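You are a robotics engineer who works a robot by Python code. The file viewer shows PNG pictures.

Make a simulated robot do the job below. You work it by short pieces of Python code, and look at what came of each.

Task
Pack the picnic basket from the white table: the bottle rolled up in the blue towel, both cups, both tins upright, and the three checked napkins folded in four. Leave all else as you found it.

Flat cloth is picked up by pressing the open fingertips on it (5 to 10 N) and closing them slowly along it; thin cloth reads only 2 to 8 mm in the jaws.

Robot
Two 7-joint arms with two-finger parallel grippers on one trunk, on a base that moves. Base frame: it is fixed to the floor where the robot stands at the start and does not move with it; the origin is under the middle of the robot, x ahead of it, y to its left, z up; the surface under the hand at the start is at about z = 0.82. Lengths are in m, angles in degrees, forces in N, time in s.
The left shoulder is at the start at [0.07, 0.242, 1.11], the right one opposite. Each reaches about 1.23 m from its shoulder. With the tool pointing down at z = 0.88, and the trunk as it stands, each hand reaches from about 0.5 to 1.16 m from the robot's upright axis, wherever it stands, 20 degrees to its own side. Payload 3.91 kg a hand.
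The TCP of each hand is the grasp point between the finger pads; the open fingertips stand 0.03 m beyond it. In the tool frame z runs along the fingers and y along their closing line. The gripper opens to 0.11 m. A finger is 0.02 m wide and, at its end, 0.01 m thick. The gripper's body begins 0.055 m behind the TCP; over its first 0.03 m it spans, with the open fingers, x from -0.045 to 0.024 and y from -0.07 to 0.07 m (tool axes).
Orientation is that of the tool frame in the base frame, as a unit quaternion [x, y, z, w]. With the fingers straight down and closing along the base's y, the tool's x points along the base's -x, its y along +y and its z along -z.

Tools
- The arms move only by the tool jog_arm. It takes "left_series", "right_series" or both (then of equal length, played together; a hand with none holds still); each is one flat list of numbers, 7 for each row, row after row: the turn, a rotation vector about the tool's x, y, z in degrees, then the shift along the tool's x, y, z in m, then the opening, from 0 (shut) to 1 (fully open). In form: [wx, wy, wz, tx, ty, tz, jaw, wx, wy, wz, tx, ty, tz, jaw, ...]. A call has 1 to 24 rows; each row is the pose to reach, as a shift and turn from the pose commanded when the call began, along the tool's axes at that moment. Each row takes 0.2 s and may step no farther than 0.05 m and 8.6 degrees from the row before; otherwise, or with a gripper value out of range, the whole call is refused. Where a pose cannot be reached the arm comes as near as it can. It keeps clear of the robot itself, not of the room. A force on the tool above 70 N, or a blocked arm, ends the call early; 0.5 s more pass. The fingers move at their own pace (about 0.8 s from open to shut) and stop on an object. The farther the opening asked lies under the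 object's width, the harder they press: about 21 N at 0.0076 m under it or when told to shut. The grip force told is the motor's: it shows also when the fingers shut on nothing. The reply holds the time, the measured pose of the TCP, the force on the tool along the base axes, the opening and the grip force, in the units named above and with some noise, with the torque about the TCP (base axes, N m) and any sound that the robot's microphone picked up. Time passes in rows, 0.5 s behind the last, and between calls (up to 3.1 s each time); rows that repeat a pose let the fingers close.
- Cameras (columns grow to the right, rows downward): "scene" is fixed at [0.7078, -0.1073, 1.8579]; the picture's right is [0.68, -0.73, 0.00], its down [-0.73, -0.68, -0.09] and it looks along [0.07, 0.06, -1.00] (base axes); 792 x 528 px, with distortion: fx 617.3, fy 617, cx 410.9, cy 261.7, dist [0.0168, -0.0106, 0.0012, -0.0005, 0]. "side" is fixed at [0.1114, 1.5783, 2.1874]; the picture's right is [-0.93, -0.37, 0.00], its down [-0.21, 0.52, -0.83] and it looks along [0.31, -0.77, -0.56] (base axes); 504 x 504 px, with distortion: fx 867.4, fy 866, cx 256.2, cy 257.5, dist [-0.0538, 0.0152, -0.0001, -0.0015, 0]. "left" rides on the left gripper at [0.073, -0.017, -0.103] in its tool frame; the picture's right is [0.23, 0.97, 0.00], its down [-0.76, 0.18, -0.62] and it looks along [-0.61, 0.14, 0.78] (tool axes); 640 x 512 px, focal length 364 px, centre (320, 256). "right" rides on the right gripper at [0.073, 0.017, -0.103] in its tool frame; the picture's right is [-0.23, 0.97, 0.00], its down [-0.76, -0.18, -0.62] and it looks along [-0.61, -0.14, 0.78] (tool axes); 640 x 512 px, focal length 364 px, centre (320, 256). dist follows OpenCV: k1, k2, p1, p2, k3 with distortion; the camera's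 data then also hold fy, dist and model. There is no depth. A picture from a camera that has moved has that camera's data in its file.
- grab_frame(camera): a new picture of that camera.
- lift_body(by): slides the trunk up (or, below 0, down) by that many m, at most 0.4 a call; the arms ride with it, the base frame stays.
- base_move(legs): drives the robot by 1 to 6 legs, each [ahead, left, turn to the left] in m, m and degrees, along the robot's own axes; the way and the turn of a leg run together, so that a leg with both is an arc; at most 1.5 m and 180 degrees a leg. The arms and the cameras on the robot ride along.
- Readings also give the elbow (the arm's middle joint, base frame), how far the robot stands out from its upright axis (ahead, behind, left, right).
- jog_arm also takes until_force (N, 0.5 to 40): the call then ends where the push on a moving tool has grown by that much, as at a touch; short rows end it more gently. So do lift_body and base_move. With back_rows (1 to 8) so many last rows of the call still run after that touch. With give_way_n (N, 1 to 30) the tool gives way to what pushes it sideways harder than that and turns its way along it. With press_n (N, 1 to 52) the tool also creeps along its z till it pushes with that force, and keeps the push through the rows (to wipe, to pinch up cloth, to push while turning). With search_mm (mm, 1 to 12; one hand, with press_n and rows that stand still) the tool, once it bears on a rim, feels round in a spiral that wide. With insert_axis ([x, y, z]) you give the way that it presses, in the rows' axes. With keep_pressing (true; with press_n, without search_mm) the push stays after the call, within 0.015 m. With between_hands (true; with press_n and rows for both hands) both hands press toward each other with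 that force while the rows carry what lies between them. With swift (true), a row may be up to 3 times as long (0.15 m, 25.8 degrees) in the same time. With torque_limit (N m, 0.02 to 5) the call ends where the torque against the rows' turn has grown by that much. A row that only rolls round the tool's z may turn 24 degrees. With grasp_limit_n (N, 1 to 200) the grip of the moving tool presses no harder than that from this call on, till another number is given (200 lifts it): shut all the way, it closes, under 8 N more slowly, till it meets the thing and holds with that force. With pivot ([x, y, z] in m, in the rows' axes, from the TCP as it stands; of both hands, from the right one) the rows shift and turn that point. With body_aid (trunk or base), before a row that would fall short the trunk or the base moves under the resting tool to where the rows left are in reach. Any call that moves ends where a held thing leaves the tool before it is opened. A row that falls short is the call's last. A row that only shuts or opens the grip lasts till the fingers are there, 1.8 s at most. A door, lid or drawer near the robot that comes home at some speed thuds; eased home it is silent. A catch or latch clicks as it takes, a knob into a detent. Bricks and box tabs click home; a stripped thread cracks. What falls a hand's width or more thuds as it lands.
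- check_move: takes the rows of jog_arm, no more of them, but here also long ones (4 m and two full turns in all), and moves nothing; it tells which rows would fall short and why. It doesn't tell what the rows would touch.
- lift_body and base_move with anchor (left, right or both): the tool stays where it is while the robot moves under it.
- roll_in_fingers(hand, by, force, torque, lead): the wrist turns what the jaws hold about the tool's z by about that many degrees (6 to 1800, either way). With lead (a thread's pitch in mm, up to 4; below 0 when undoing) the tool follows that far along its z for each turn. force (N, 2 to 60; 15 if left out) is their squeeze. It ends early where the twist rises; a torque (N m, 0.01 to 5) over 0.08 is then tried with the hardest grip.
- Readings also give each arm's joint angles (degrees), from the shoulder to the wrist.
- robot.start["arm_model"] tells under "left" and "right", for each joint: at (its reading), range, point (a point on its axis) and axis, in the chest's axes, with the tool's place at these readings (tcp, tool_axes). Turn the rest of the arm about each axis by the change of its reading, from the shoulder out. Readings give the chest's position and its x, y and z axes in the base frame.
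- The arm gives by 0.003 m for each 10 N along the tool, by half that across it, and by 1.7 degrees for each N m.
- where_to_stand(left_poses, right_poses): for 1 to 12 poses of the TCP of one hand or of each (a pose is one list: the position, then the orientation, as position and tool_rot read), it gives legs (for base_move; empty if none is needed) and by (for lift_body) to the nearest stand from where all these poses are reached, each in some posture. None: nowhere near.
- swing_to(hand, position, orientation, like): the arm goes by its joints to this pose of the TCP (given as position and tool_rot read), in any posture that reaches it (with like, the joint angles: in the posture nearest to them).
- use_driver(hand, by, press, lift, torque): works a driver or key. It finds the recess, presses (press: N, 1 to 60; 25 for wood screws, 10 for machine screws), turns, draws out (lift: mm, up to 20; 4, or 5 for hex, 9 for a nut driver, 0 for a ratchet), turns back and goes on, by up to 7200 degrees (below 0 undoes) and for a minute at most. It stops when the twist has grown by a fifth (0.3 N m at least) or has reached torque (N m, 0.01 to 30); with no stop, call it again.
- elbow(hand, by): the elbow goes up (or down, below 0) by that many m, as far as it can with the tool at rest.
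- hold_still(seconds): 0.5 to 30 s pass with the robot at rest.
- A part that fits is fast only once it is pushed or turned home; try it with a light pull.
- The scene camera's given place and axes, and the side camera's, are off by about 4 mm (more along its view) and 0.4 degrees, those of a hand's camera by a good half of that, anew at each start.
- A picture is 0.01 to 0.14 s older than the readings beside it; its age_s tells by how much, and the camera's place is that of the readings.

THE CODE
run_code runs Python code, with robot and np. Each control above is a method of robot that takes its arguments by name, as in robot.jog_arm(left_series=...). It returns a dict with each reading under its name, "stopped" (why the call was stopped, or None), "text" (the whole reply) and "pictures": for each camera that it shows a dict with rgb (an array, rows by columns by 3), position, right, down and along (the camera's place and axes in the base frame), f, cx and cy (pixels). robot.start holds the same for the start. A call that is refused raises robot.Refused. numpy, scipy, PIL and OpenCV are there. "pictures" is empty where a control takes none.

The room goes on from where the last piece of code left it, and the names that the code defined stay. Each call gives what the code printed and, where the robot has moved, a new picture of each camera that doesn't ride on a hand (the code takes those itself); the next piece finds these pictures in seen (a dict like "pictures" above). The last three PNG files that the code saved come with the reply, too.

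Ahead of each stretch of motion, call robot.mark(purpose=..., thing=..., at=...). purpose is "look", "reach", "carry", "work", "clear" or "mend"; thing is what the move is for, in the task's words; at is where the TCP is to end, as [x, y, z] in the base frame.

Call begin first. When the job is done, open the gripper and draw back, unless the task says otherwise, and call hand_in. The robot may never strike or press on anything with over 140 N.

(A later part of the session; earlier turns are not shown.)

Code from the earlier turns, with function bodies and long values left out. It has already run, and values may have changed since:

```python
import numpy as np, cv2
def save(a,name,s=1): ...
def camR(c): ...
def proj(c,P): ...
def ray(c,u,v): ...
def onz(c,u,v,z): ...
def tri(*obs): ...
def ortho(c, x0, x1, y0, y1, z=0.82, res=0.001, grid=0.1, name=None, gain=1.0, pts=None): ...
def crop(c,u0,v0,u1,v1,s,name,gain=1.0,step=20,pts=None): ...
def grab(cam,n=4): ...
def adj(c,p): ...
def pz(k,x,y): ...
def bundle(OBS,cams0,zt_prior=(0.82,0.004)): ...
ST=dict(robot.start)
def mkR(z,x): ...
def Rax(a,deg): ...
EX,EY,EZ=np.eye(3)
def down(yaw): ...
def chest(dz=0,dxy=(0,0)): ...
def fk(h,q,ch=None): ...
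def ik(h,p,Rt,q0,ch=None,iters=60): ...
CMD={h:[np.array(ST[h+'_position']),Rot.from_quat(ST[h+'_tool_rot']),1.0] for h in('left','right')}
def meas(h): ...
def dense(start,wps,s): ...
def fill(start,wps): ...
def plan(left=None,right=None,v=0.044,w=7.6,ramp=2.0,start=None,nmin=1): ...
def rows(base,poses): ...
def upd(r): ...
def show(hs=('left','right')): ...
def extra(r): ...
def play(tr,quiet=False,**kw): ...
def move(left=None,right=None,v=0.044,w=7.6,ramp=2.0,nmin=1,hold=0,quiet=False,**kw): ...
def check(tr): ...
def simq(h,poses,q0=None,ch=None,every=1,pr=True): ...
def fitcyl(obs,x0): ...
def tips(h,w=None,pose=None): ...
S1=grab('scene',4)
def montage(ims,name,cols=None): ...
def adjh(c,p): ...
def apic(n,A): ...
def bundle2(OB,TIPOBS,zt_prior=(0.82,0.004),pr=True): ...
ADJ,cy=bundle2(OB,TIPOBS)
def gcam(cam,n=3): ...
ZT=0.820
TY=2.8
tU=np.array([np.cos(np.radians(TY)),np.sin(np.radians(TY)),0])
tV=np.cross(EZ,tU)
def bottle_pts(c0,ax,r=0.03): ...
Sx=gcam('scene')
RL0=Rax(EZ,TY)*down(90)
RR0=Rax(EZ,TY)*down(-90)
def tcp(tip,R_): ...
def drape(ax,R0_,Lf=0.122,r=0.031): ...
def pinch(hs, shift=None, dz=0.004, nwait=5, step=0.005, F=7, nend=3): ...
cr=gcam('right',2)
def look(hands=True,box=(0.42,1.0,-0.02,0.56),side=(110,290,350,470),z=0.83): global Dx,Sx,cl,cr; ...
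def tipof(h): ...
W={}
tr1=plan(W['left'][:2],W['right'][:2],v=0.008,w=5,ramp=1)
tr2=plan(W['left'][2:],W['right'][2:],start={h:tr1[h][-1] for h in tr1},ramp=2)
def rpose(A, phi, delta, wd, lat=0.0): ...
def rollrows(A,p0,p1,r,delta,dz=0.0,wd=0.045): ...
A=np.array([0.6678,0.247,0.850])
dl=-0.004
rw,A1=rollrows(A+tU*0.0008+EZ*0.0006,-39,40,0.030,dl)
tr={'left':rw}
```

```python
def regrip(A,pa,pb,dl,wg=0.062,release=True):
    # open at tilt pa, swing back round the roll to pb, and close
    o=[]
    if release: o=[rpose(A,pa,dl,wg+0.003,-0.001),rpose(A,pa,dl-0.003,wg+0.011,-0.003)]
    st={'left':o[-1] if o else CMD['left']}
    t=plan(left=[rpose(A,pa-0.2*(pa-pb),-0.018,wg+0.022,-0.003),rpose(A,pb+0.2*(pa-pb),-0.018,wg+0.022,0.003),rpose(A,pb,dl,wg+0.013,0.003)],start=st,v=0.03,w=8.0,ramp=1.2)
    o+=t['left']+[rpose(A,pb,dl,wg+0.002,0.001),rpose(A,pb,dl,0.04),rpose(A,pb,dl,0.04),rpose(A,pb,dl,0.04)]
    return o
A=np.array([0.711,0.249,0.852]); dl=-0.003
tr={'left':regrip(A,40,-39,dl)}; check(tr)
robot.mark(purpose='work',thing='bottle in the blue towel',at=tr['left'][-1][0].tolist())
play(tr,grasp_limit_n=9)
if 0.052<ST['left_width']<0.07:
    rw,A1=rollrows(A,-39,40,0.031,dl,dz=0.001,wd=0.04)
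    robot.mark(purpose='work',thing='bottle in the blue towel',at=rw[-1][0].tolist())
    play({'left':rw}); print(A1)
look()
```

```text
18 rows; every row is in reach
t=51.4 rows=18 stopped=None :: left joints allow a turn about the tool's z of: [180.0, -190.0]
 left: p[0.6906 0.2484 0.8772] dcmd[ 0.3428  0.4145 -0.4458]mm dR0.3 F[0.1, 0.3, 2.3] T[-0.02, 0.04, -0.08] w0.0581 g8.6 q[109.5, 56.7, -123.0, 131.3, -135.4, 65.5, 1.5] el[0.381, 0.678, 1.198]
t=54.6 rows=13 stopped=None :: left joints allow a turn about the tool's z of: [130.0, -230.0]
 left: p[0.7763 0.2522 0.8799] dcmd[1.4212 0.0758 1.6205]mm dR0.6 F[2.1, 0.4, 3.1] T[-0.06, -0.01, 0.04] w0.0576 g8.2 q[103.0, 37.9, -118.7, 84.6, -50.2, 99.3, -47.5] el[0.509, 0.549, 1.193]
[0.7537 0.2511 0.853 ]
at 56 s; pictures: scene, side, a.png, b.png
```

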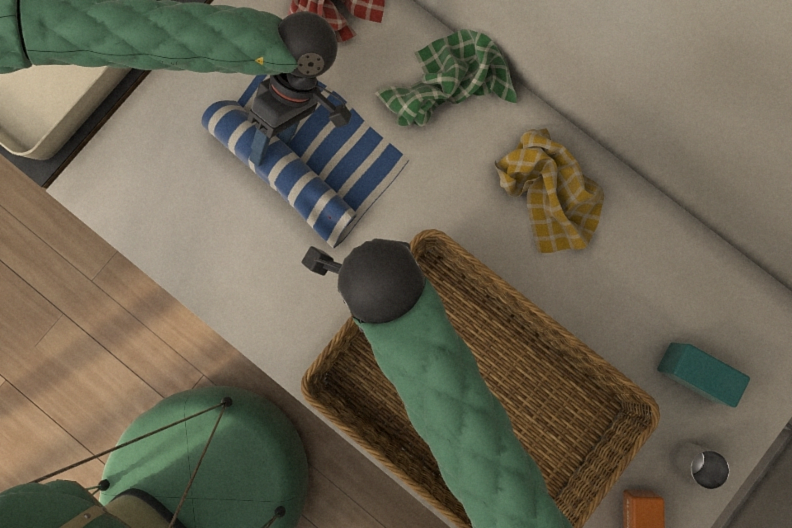

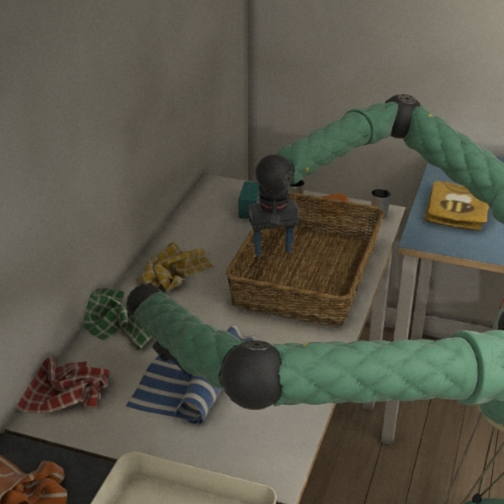

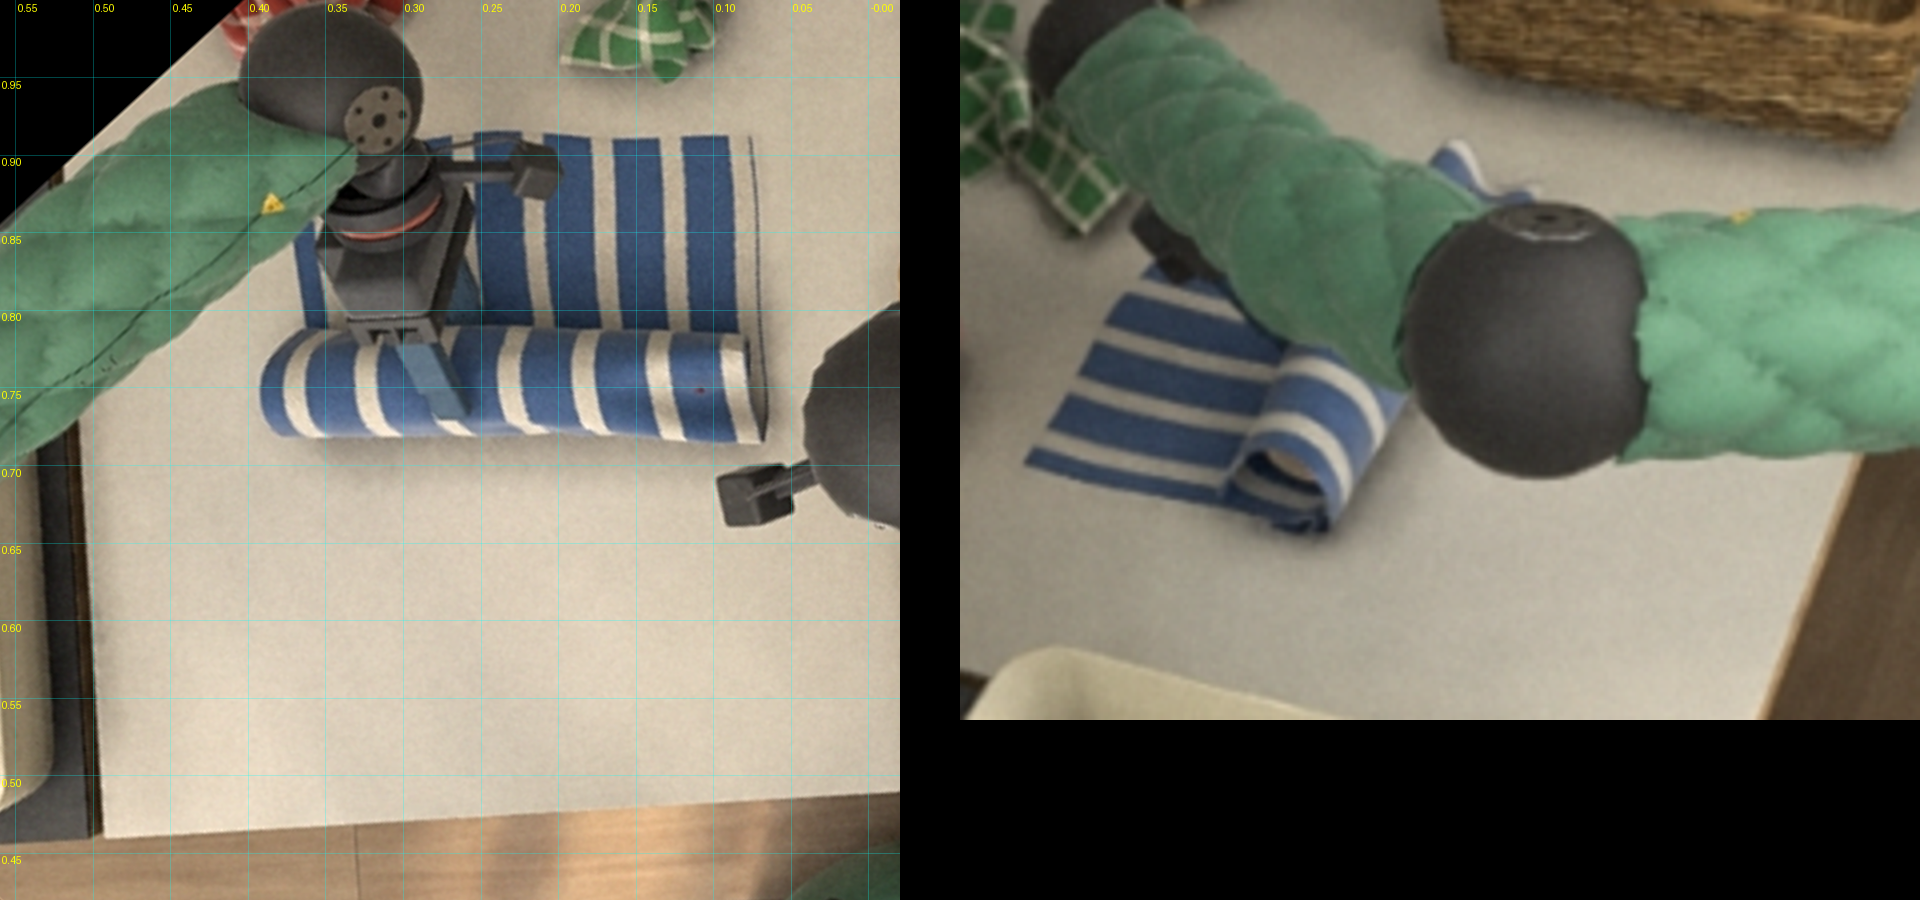

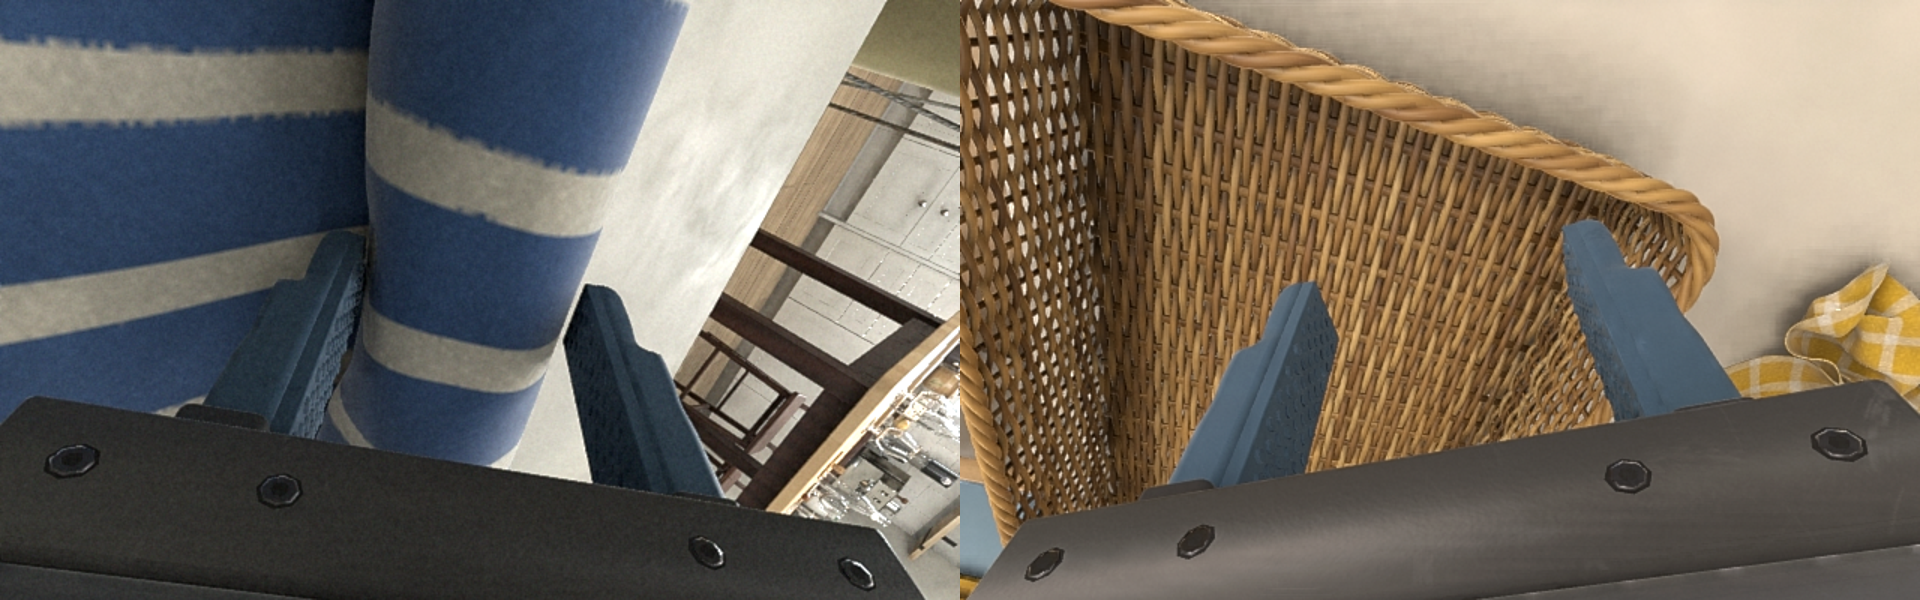

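```python
A=A1.copy(); A[2]=0.8528
for k in range(2):
    wg=0.063
    tr={'left':regrip(A,40,-39,dl,wg=wg)}
    robot.mark(purpose='work',thing='bottle in the blue towel',at=tr['left'][-1][0].tolist())
    r=play(tr,grasp_limit_n=9)
    if r['stopped'] or not 0.054<ST['left_width']<0.072 or abs(ST['left_wrist_force'][2])>14: print('check'); break
    rw,A1=rollrows(A,-39,40,0.0315,dl,dz=0.0,wd=0.04)
    robot.mark(purpose='work',thing='bottle in the blue towel',at=rw[-1][0].tolist())
    r=play({'left':rw}); A=A1.copy(); print(A)
    if r['stopped'] or abs(ST['left_wrist_force'][2])>14: break
look()
```

```text
t=60.7 rows=18 stopped=None :: left joints allow a turn about the tool's z of: [180.0, -190.0]
 left: p[0.734  0.2507 0.8816] dcmd[1.0507 0.6265 3.1542]mm dR1.2 F[3.1, -0.5, 10.1] T[0.02, -0.41, -0.06] w0.0581 g4.2 q[111.0, 54.4, -124.5, 126.2, -134.3, 61.7, 0.4] el[0.395, 0.664, 1.211]
t=63.6 rows=13 stopped=None :: left joints allow a turn about the tool's z of: [120.0, -230.0]
 left: p[0.8197 0.2545 0.88  ] dcmd[1.4406 0.2541 1.9205]mm dR0.5 F[2.6, 0.8, 5.8] T[-0.04, -0.03, 0.08] w0.0566 g9.3 q[102.0, 34.2, -119.1, 76.6, -50.0, 101.6, -51.7] el[0.529, 0.5201, 1.19]
[0.7971 0.2532 0.8528]
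t=67.7 rows=18 stopped=None :: left joints allow a turn about the tool's z of: [180.0, -190.0]
 left: p[0.7768 0.2528 0.8782] dcmd[ 0.47    0.6048 -0.2458]mm dR0.4 F[0.0, 0.2, 2.0] T[0.01, 0.03, -0.07] w0.0593 g7.6 q[109.1, 52.5, -122.5, 120.4, -131.3, 59.5, -3.6] el[0.411, 0.653, 1.207]
t=70.9 rows=13 stopped=None :: left joints allow a turn about the tool's z of: [120.0, -240.0]
 left: p[0.8621 0.2562 0.8794] dcmd[ 0.4599 -0.1675  1.3205]mm dR0.6 F[1.6, 0.9, 3.1] T[-0.06, -0.04, 0.07] w0.0581 g7.6 q[100.4, 30.5, -118.6, 68.0, -50.1, 104.4, -55.5] el[0.548, 0.489, 1.179]
[0.8405 0.2553 0.8528]
at 71 s; pictures: scene, side, a.png, b.png
```

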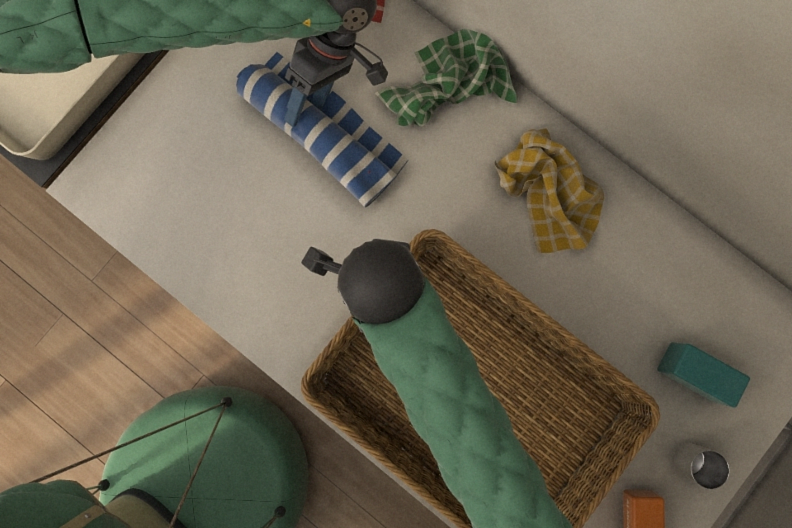

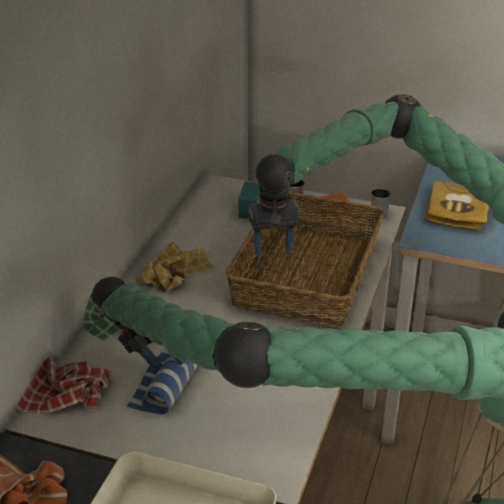

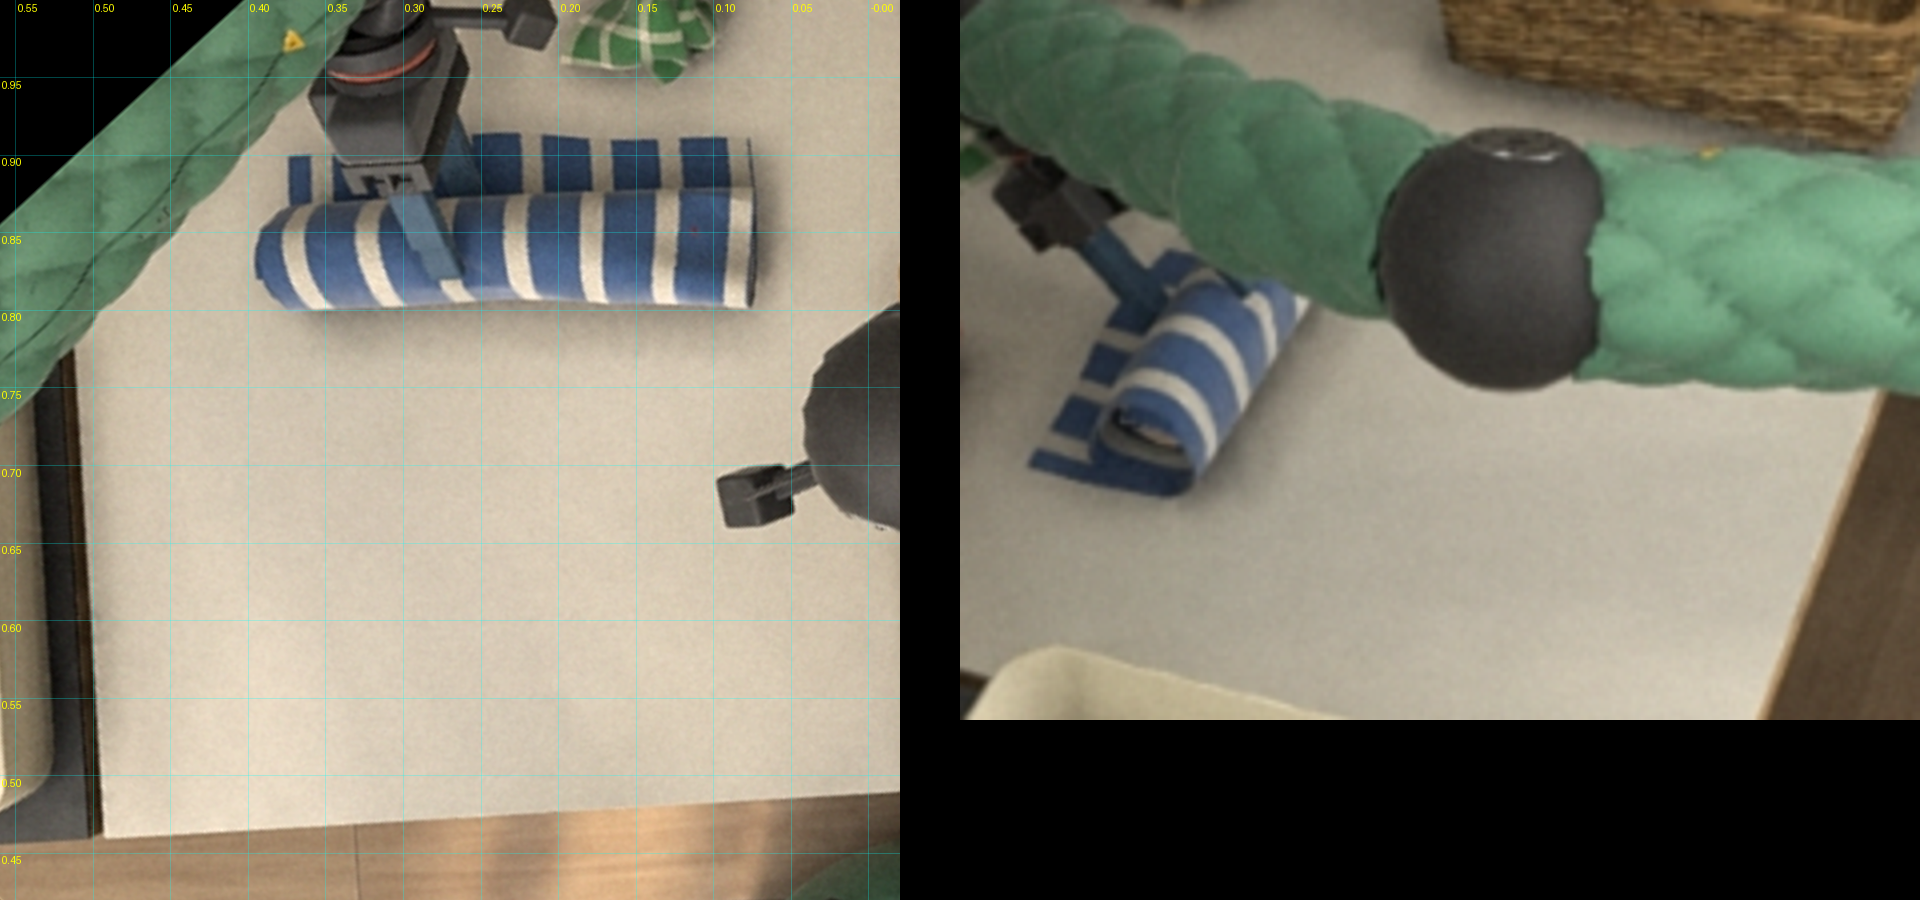

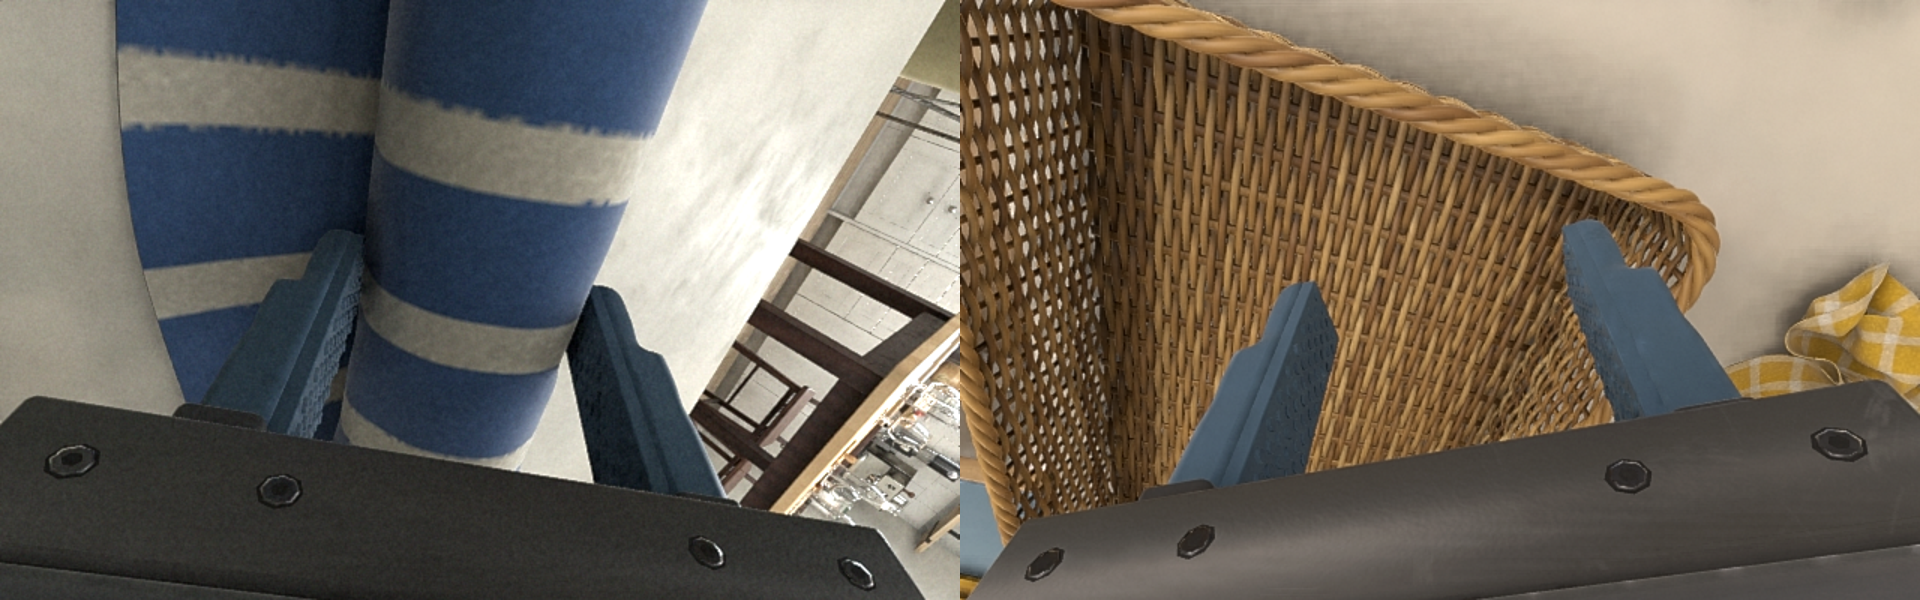

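```python
tr={'left':regrip(A,40,-39,dl,wg=0.063)}
robot.mark(purpose='work',thing='bottle in the blue towel',at=tr['left'][-1][0].tolist())
r=play(tr,grasp_limit_n=9)
if not r['stopped'] and 0.054<ST['left_width']<0.072 and abs(ST['left_wrist_force'][2])<14:
    rw,A1=rollrows(A,-39,40,0.0315,dl,dz=0.0,wd=0.04)
    check({'left':rw})
    robot.mark(purpose='work',thing='bottle in the blue towel',at=rw[-1][0].tolist())
    r=play({'left':rw}); A=A1.copy(); print(A)
look(hands=False)
Sb=adj(S1,ADJ['S'])
a=ortho(Sb,0.48,0.92,-0.56,0.0,z=0.83,res=0.0006,grid=0.05,gain=1.5); b=ortho(Sx,0.48,0.92,-0.56,0.0,z=0.93,res=0.0006,grid=0.05,gain=1.5)
montage([a,b],'b.png')
montage([ortho(apic('R0',ADJ),0.48,0.92,-0.56,0.0,z=0.83,res=0.0006,grid=0.05),ortho(cr,0.48,0.92,-0.56,0.0,z=0.83,res=0.0006,grid=0.05)],'c.png')
```

```text
t=74.9 rows=18 stopped=None :: left joints allow a turn about the tool's z of: [180.0, -240.0]
 left: p[0.82   0.2552 0.8779] dcmd[ 0.2894  0.8832 -0.5458]mm dR0.4 F[-0.1, 0.1, 0.0] T[-0.01, 0.05, -0.04] w0.0587 g7.4 q[110.8, 49.1, -125.3, 114.6, -128.7, 55.5, -4.9] el[0.43, 0.631, 1.224]
13 rows; every row is in reach
t=78.3 rows=13 stopped=None :: left joints allow a turn about the tool's z of: [110.0, -240.0]
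 left: p[0.906  0.2583 0.8796] dcmd[ 0.9793 -0.1892  1.5205]mm dR0.4 F[0.4, 1.8, 2.3] T[-0.04, 0.02, 0.05] w0.0575 g7.9 q[98.1, 26.0, -118.0, 57.2, -50.5, 108.2, -60.3] el[0.568, 0.45, 1.163]
[0.8838 0.2575 0.8528]
at 79 s; pictures: scene, side, a.png, b.png, c.png
```

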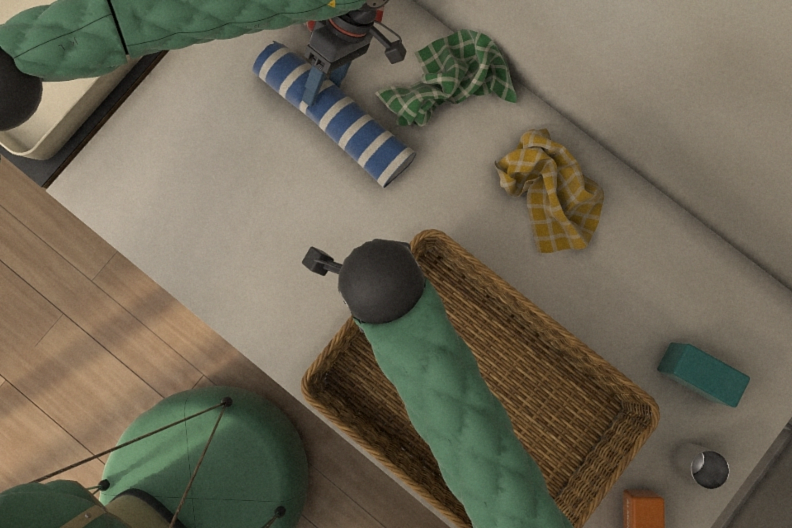

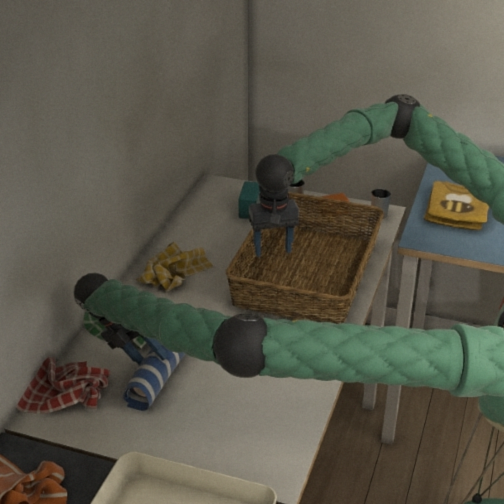

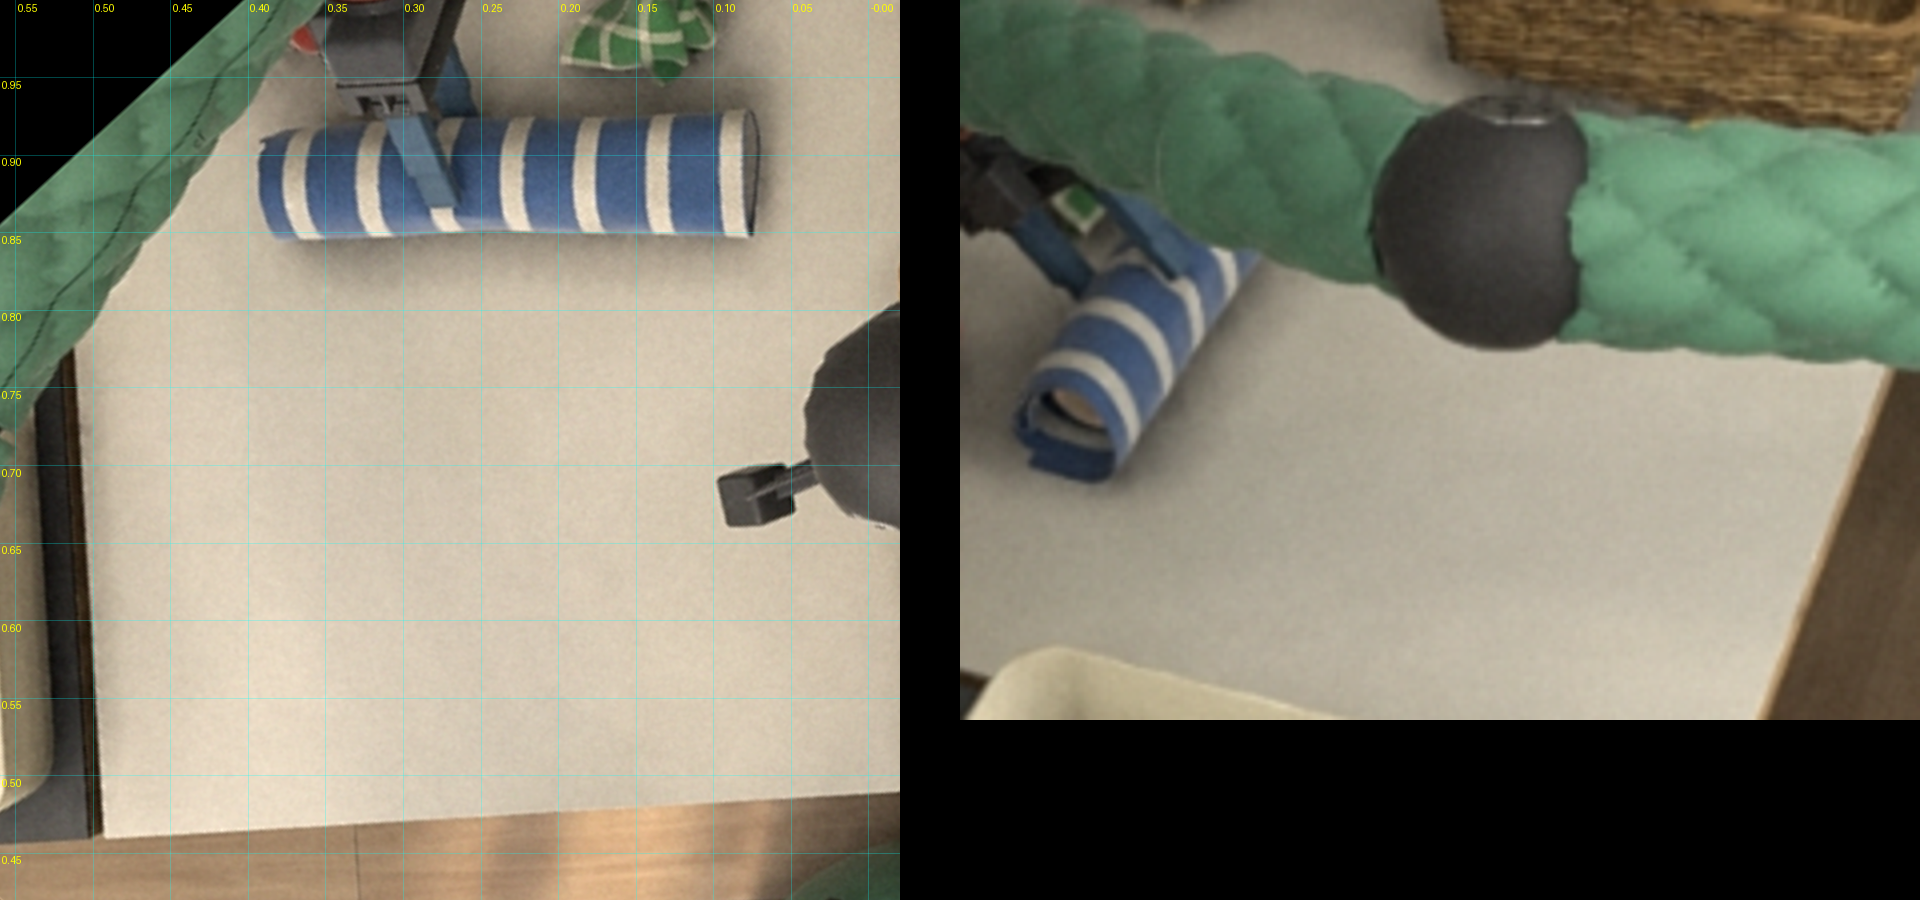

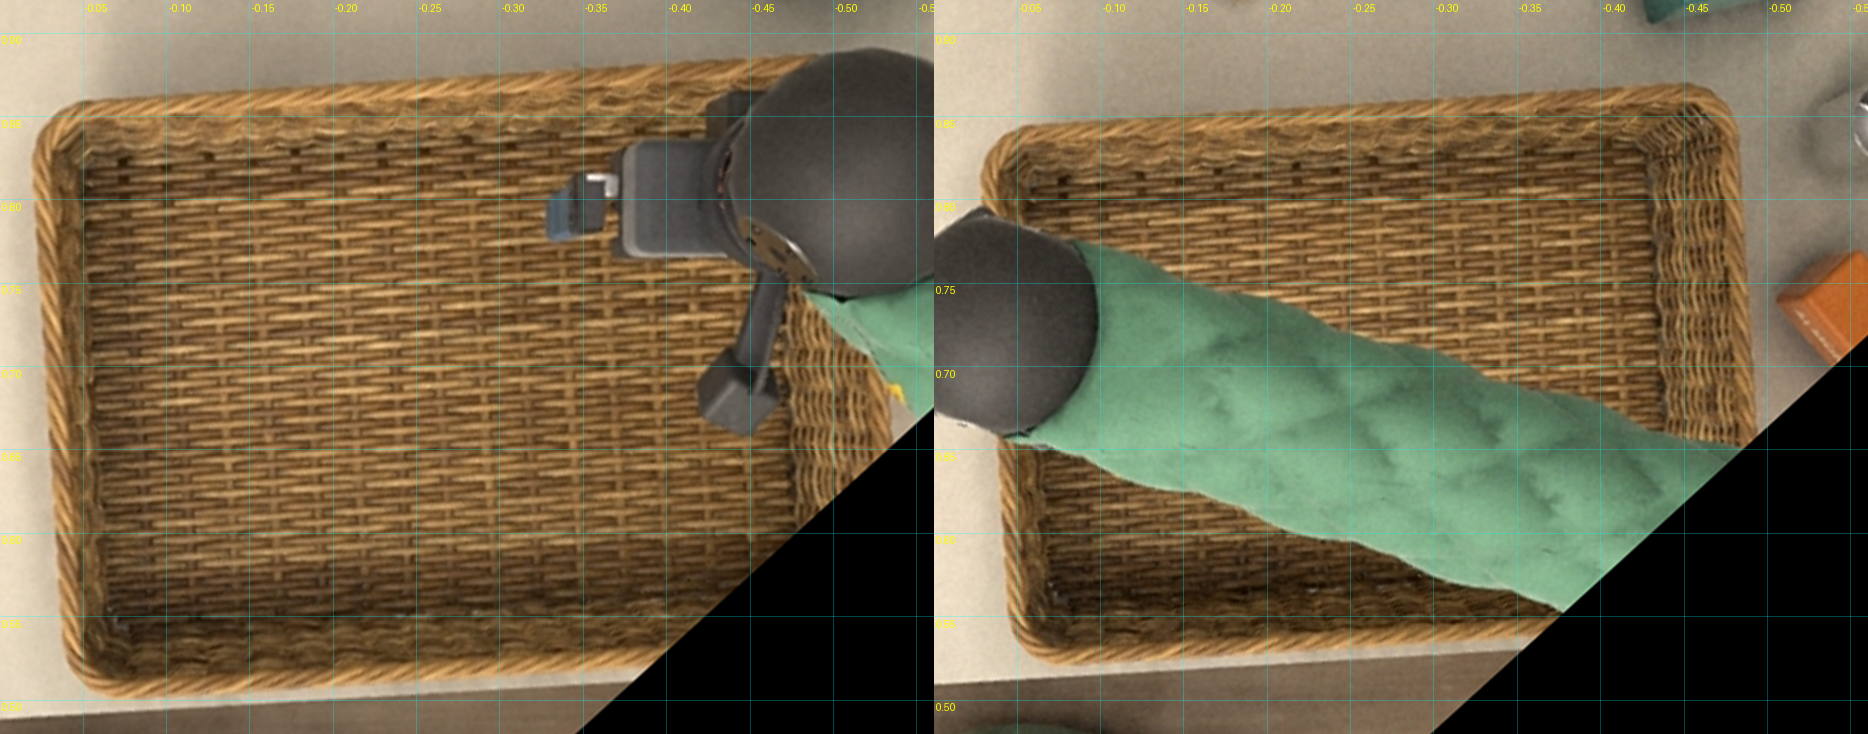

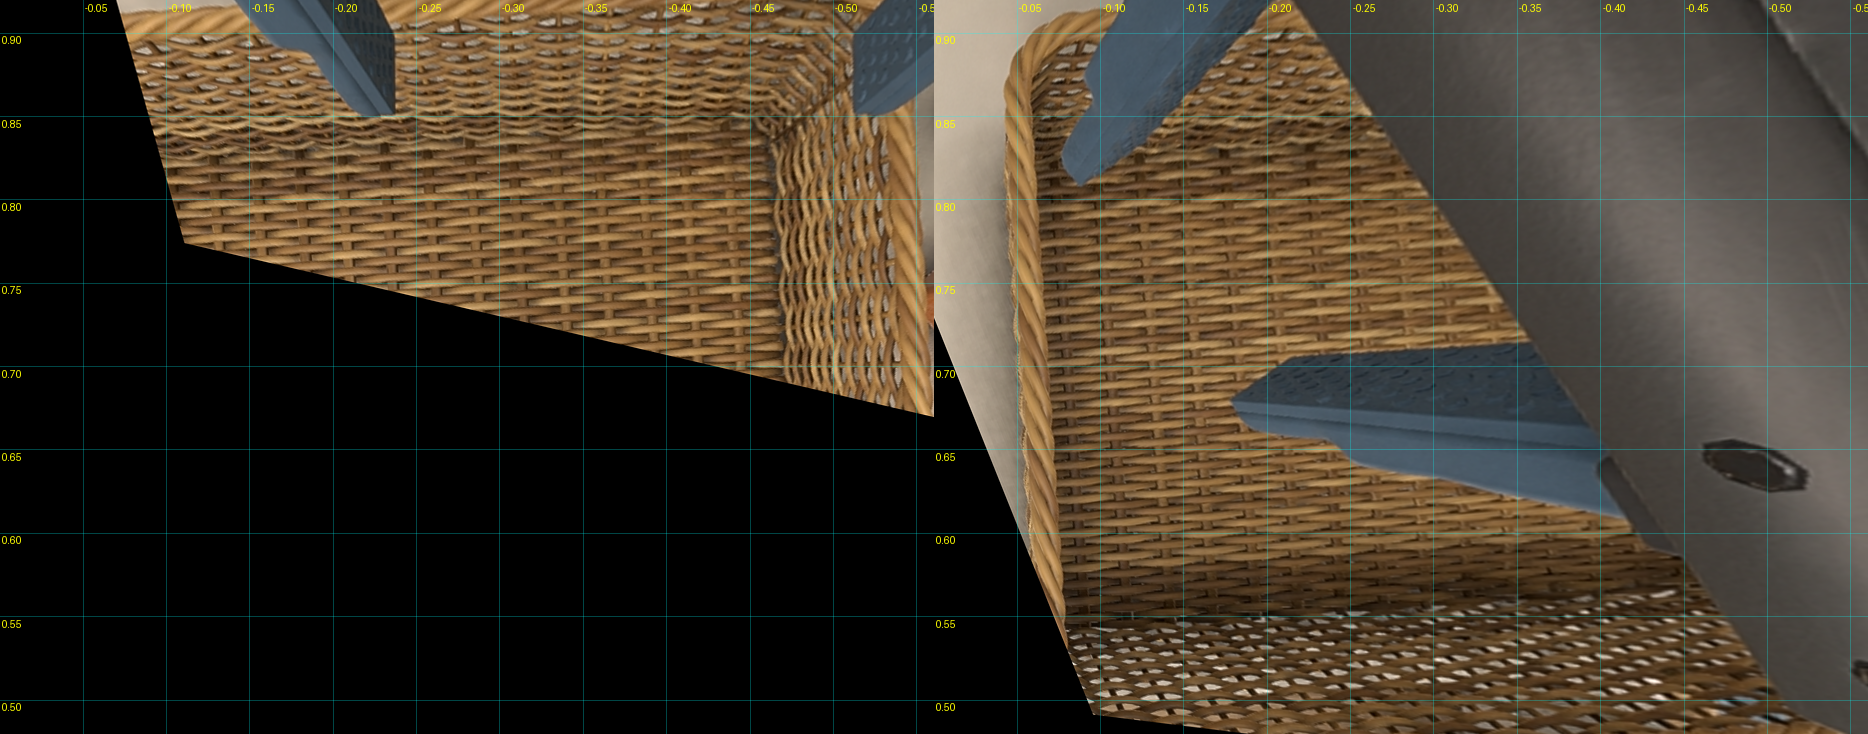

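```python
Kc=np.array([0.6935,-0.265,0.83]); KY=3.1
kU=np.array([np.cos(np.radians(KY)),np.sin(np.radians(KY)),0]); kV=np.cross(EZ,kU)
def K(u,v,z=0.0): return Kc+kU*u+kV*v+EZ*z
A=np.array([0.8845,0.2565,0.8522]); d2=0.009
o=[rpose(A,40,dl,0.066,-0.001),rpose(A,40,dl-0.003,0.074,-0.003)]
t=plan(left=[rpose(A,27,-0.014,0.086,-0.003),rpose(A,-10,-0.012,0.088,0.0),rpose(A,-21,d2,0.080,0.003)],start={'left':o[-1]},v=0.03,w=8,ramp=1.2)
o+=t['left']+[rpose(A,-21,d2,0.068,0.001)]+[rpose(A,-21,d2,0.04)]*4
robot.mark(purpose='work',thing='bottle in the blue towel',at=o[-1][0].tolist())
r=play({'left':o},grasp_limit_n=18)
if not r['stopped'] and 0.054<ST['left_width']<0.072 and abs(ST['left_wrist_force'][2])<14:
    rw,A1=rollrows(A,-21,22,0.0315,d2,wd=0.04); r=play({'left':rw}); A=A1.copy(); print(A)
look()
```

```text
t=82.8 rows=16 stopped=None :: left joints allow a turn about the tool's z of: [140.0, -200.0]
 left: p[0.8777 0.2568 0.8716] dcmd[ 0.7167  0.6676 -0.2052]mm dR0.3 F[-0.3, 0.3, -0.1] T[-0.02, 0.04, -0.02] w0.0609 g17.3 q[111.0, 42.4, -125.2, 99.4, -97.8, 55.7, -27.4] el[0.47, 0.585, 1.24]
t=84.8 rows=8 stopped=None :: left joints allow a turn about the tool's z of: [110.0, -240.0]
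 left: p[0.9162 0.2581 0.8714] dcmd[ 0.2304  0.0609 -0.2709]mm dR0.4 F[0.6, 1.7, 0.0] T[-0.07, -0.02, 0.07] w0.0612 g17.4 q[102.2, 30.1, -119.6, 67.6, -58.5, 90.5, -57.3] el[0.5469, 0.486, 1.194]
[0.9081 0.2577 0.8522]
at 85 s; pictures: scene, side, a.png, b.png
```

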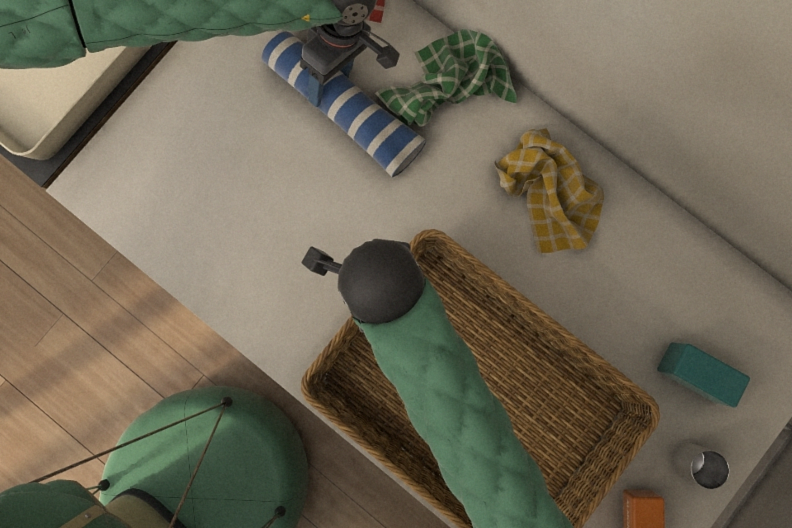

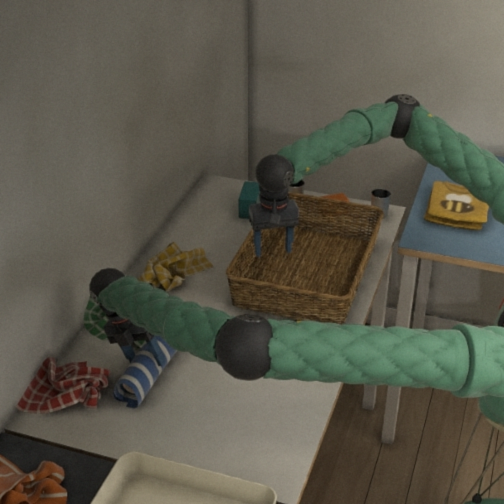

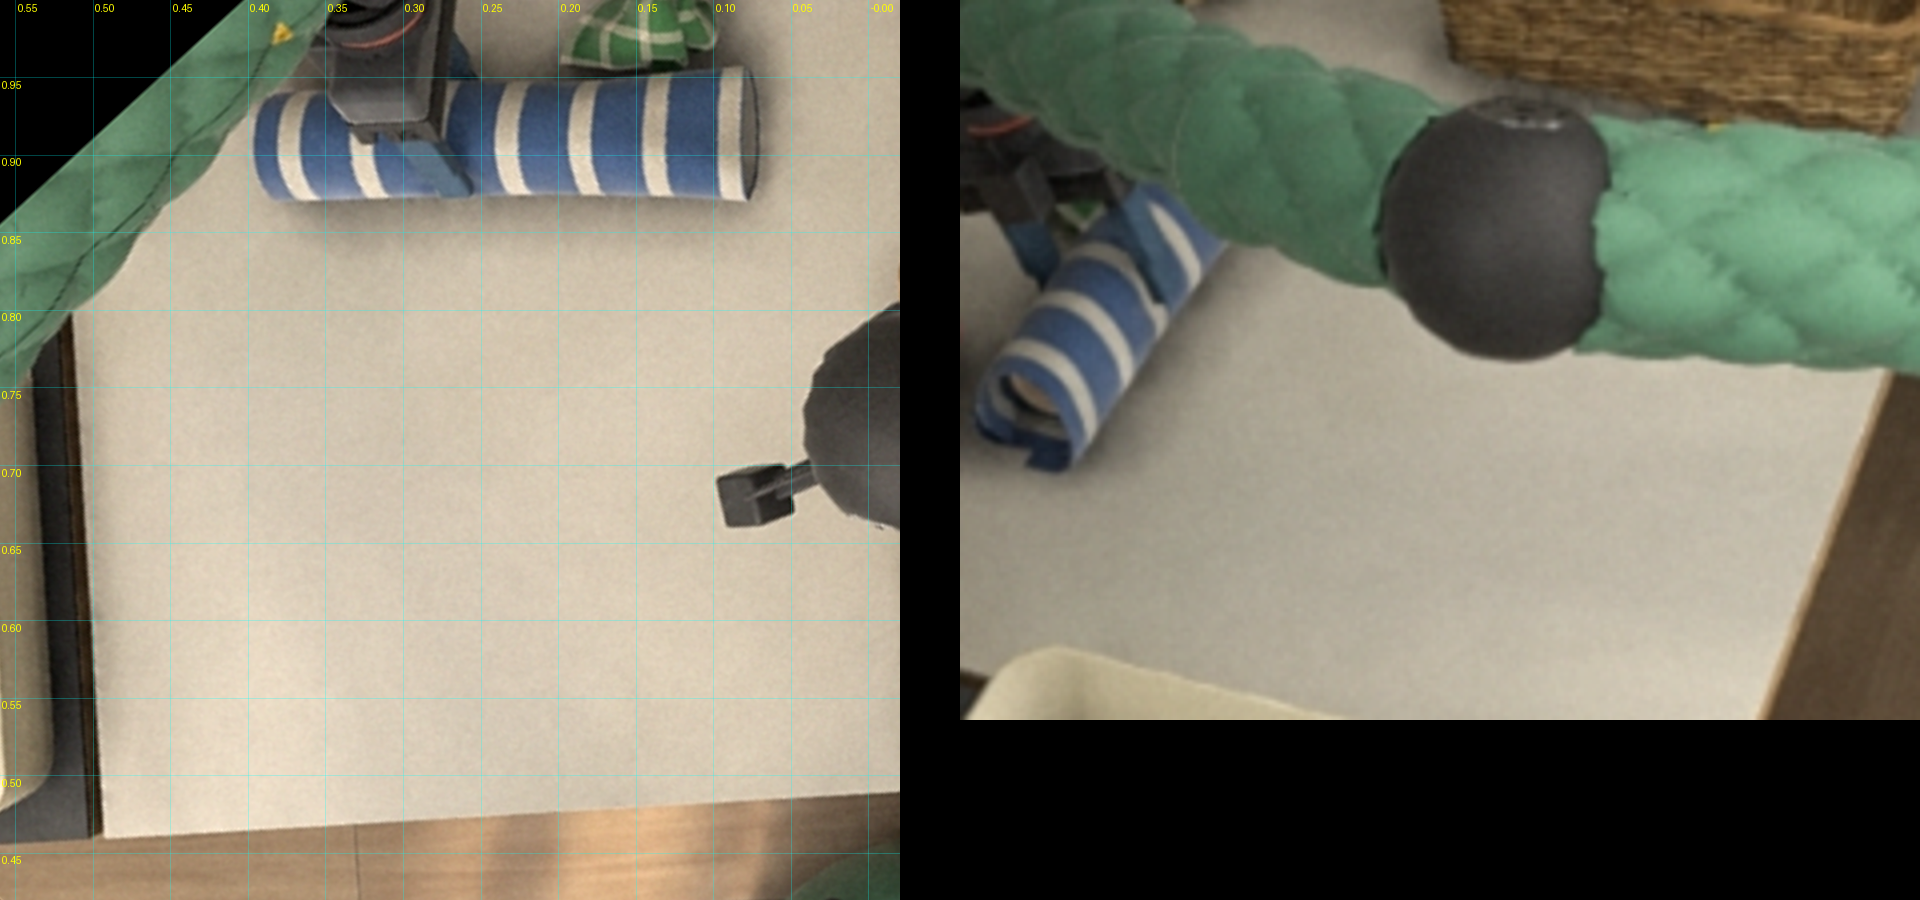

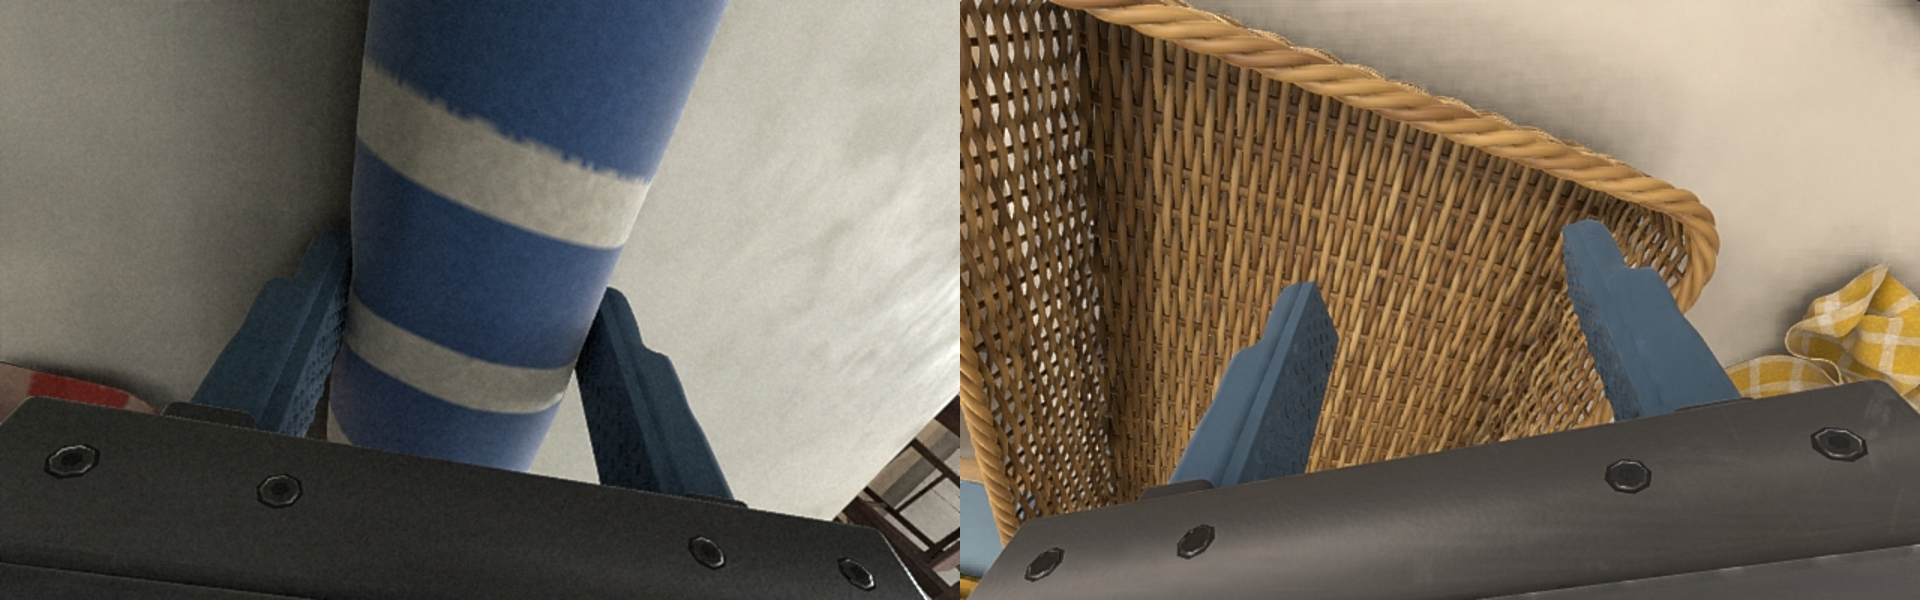

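```python
RK=Rax(EZ,KY-TY)
def kpose(Aax,phi=22,wd=0.04,delta=0.009,lat=0.0):
    p,R_,j=rpose(np.zeros(3),phi,delta,wd,lat); return [Aax+RK.apply(p),RK*R_,j]
Af=K(-0.090,0.074,0.0325)
wl=[rpose(A+np.array([-0.008,0,0.04]),22,d2,0.04),rpose(np.array([0.83,0.21,0.99]),22,d2,0.04),kpose(np.array([0.72,-0.02,1.02])),kpose(Af+kU*0.05+EZ*0.135)]
CUP2=np.array([0.595,-0.628,ZT])
wr=[(np.array([0.71,-0.14,1.045]),down(-45),0.62),(np.array([0.68,-0.34,1.05]),down(-22),0.7),(np.array([0.63,-0.54,1.03]),down(-3),0.8),(CUP2+EZ*0.15,down(KY),0.8)]
tr=plan(wl,wr,v=0.036,ramp=3); check(tr); simq('left',tr['left'],every=6)
rr=robot.check_move(left_series=rows(CMD['left'],wl+[kpose(Af)]),right_series=rows(CMD['right'],fill(CMD['right'],wr+wr[-1:]))); print(rr['text'])
robot.mark(purpose='carry',thing='bottle in the blue towel',at=kpose(Af)[0].tolist())
play(tr)
look(box=(0.45,0.95,-0.52,0.05),side=(200,160,420,340),z=0.99)
```

```text
24 rows; every row is in reach
0 [0.916 0.258 0.875] e0.0000 [ 101.   29. -120.   65.  -58.   91.  -58.] el [0.56 0.48 1.19] wr [0.99 0.26 1.05]
6 [0.875 0.241 0.973] e0.0000 [ 109.   32. -118.   74.  -56.   95.  -52.] el [0.53 0.5  1.24] wr [0.95 0.24 1.15]
12 [0.784 0.115 1.03 ] e0.0000 [ 114.   30. -115.   88.  -51.   92.  -37.] el [0.52 0.48 1.29] wr [0.86 0.12 1.21]
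18 [ 0.702 -0.08   1.036] e0.0000 [ 114.   17. -111.   92.  -46.   84.  -22.] el [0.56 0.37 1.31] wr [ 0.77 -0.08  1.21]
23 [ 0.657 -0.193  1.017] e0.0000 [ 113.    7. -110.   90.  -44.   80.  -16.] el [0.58 0.27 1.31] wr [ 0.73 -0.19  1.19]
every row is in reach
t=90.9 rows=24 stopped=None :: left joints allow a turn about the tool's z of: [170.0, -220.0] | right joints allow a turn about the tool's z of: [330.0, -10.0]
 left: p[ 0.6578 -0.1917  1.0177] dcmd[0.3881 1.146  0.7291]mm dR0.4 F[0.4, 0.4, -7.0] T[0.02, -0.02, 0.02] w0.0605 g16.6 q[113.7, 8.0, -109.1, 91.5, -44.7, 79.4, -15.5] el[0.57, 0.283, 1.316]
 right: p[ 0.5957 -0.6282  0.9669] dcmd[ 0.7 -0.2 -3.1]mm dR0.3 F[-0.1, -0.1, -0.2] T[0.01, -0.03, 0.0] w0.0881 g0.1 q[98.3, 89.2, -92.1, 112.1, -87.9, 95.3, -159.9] el[0.114, -0.783, 1.115]
at 91 s; pictures: scene, side, b.png
```

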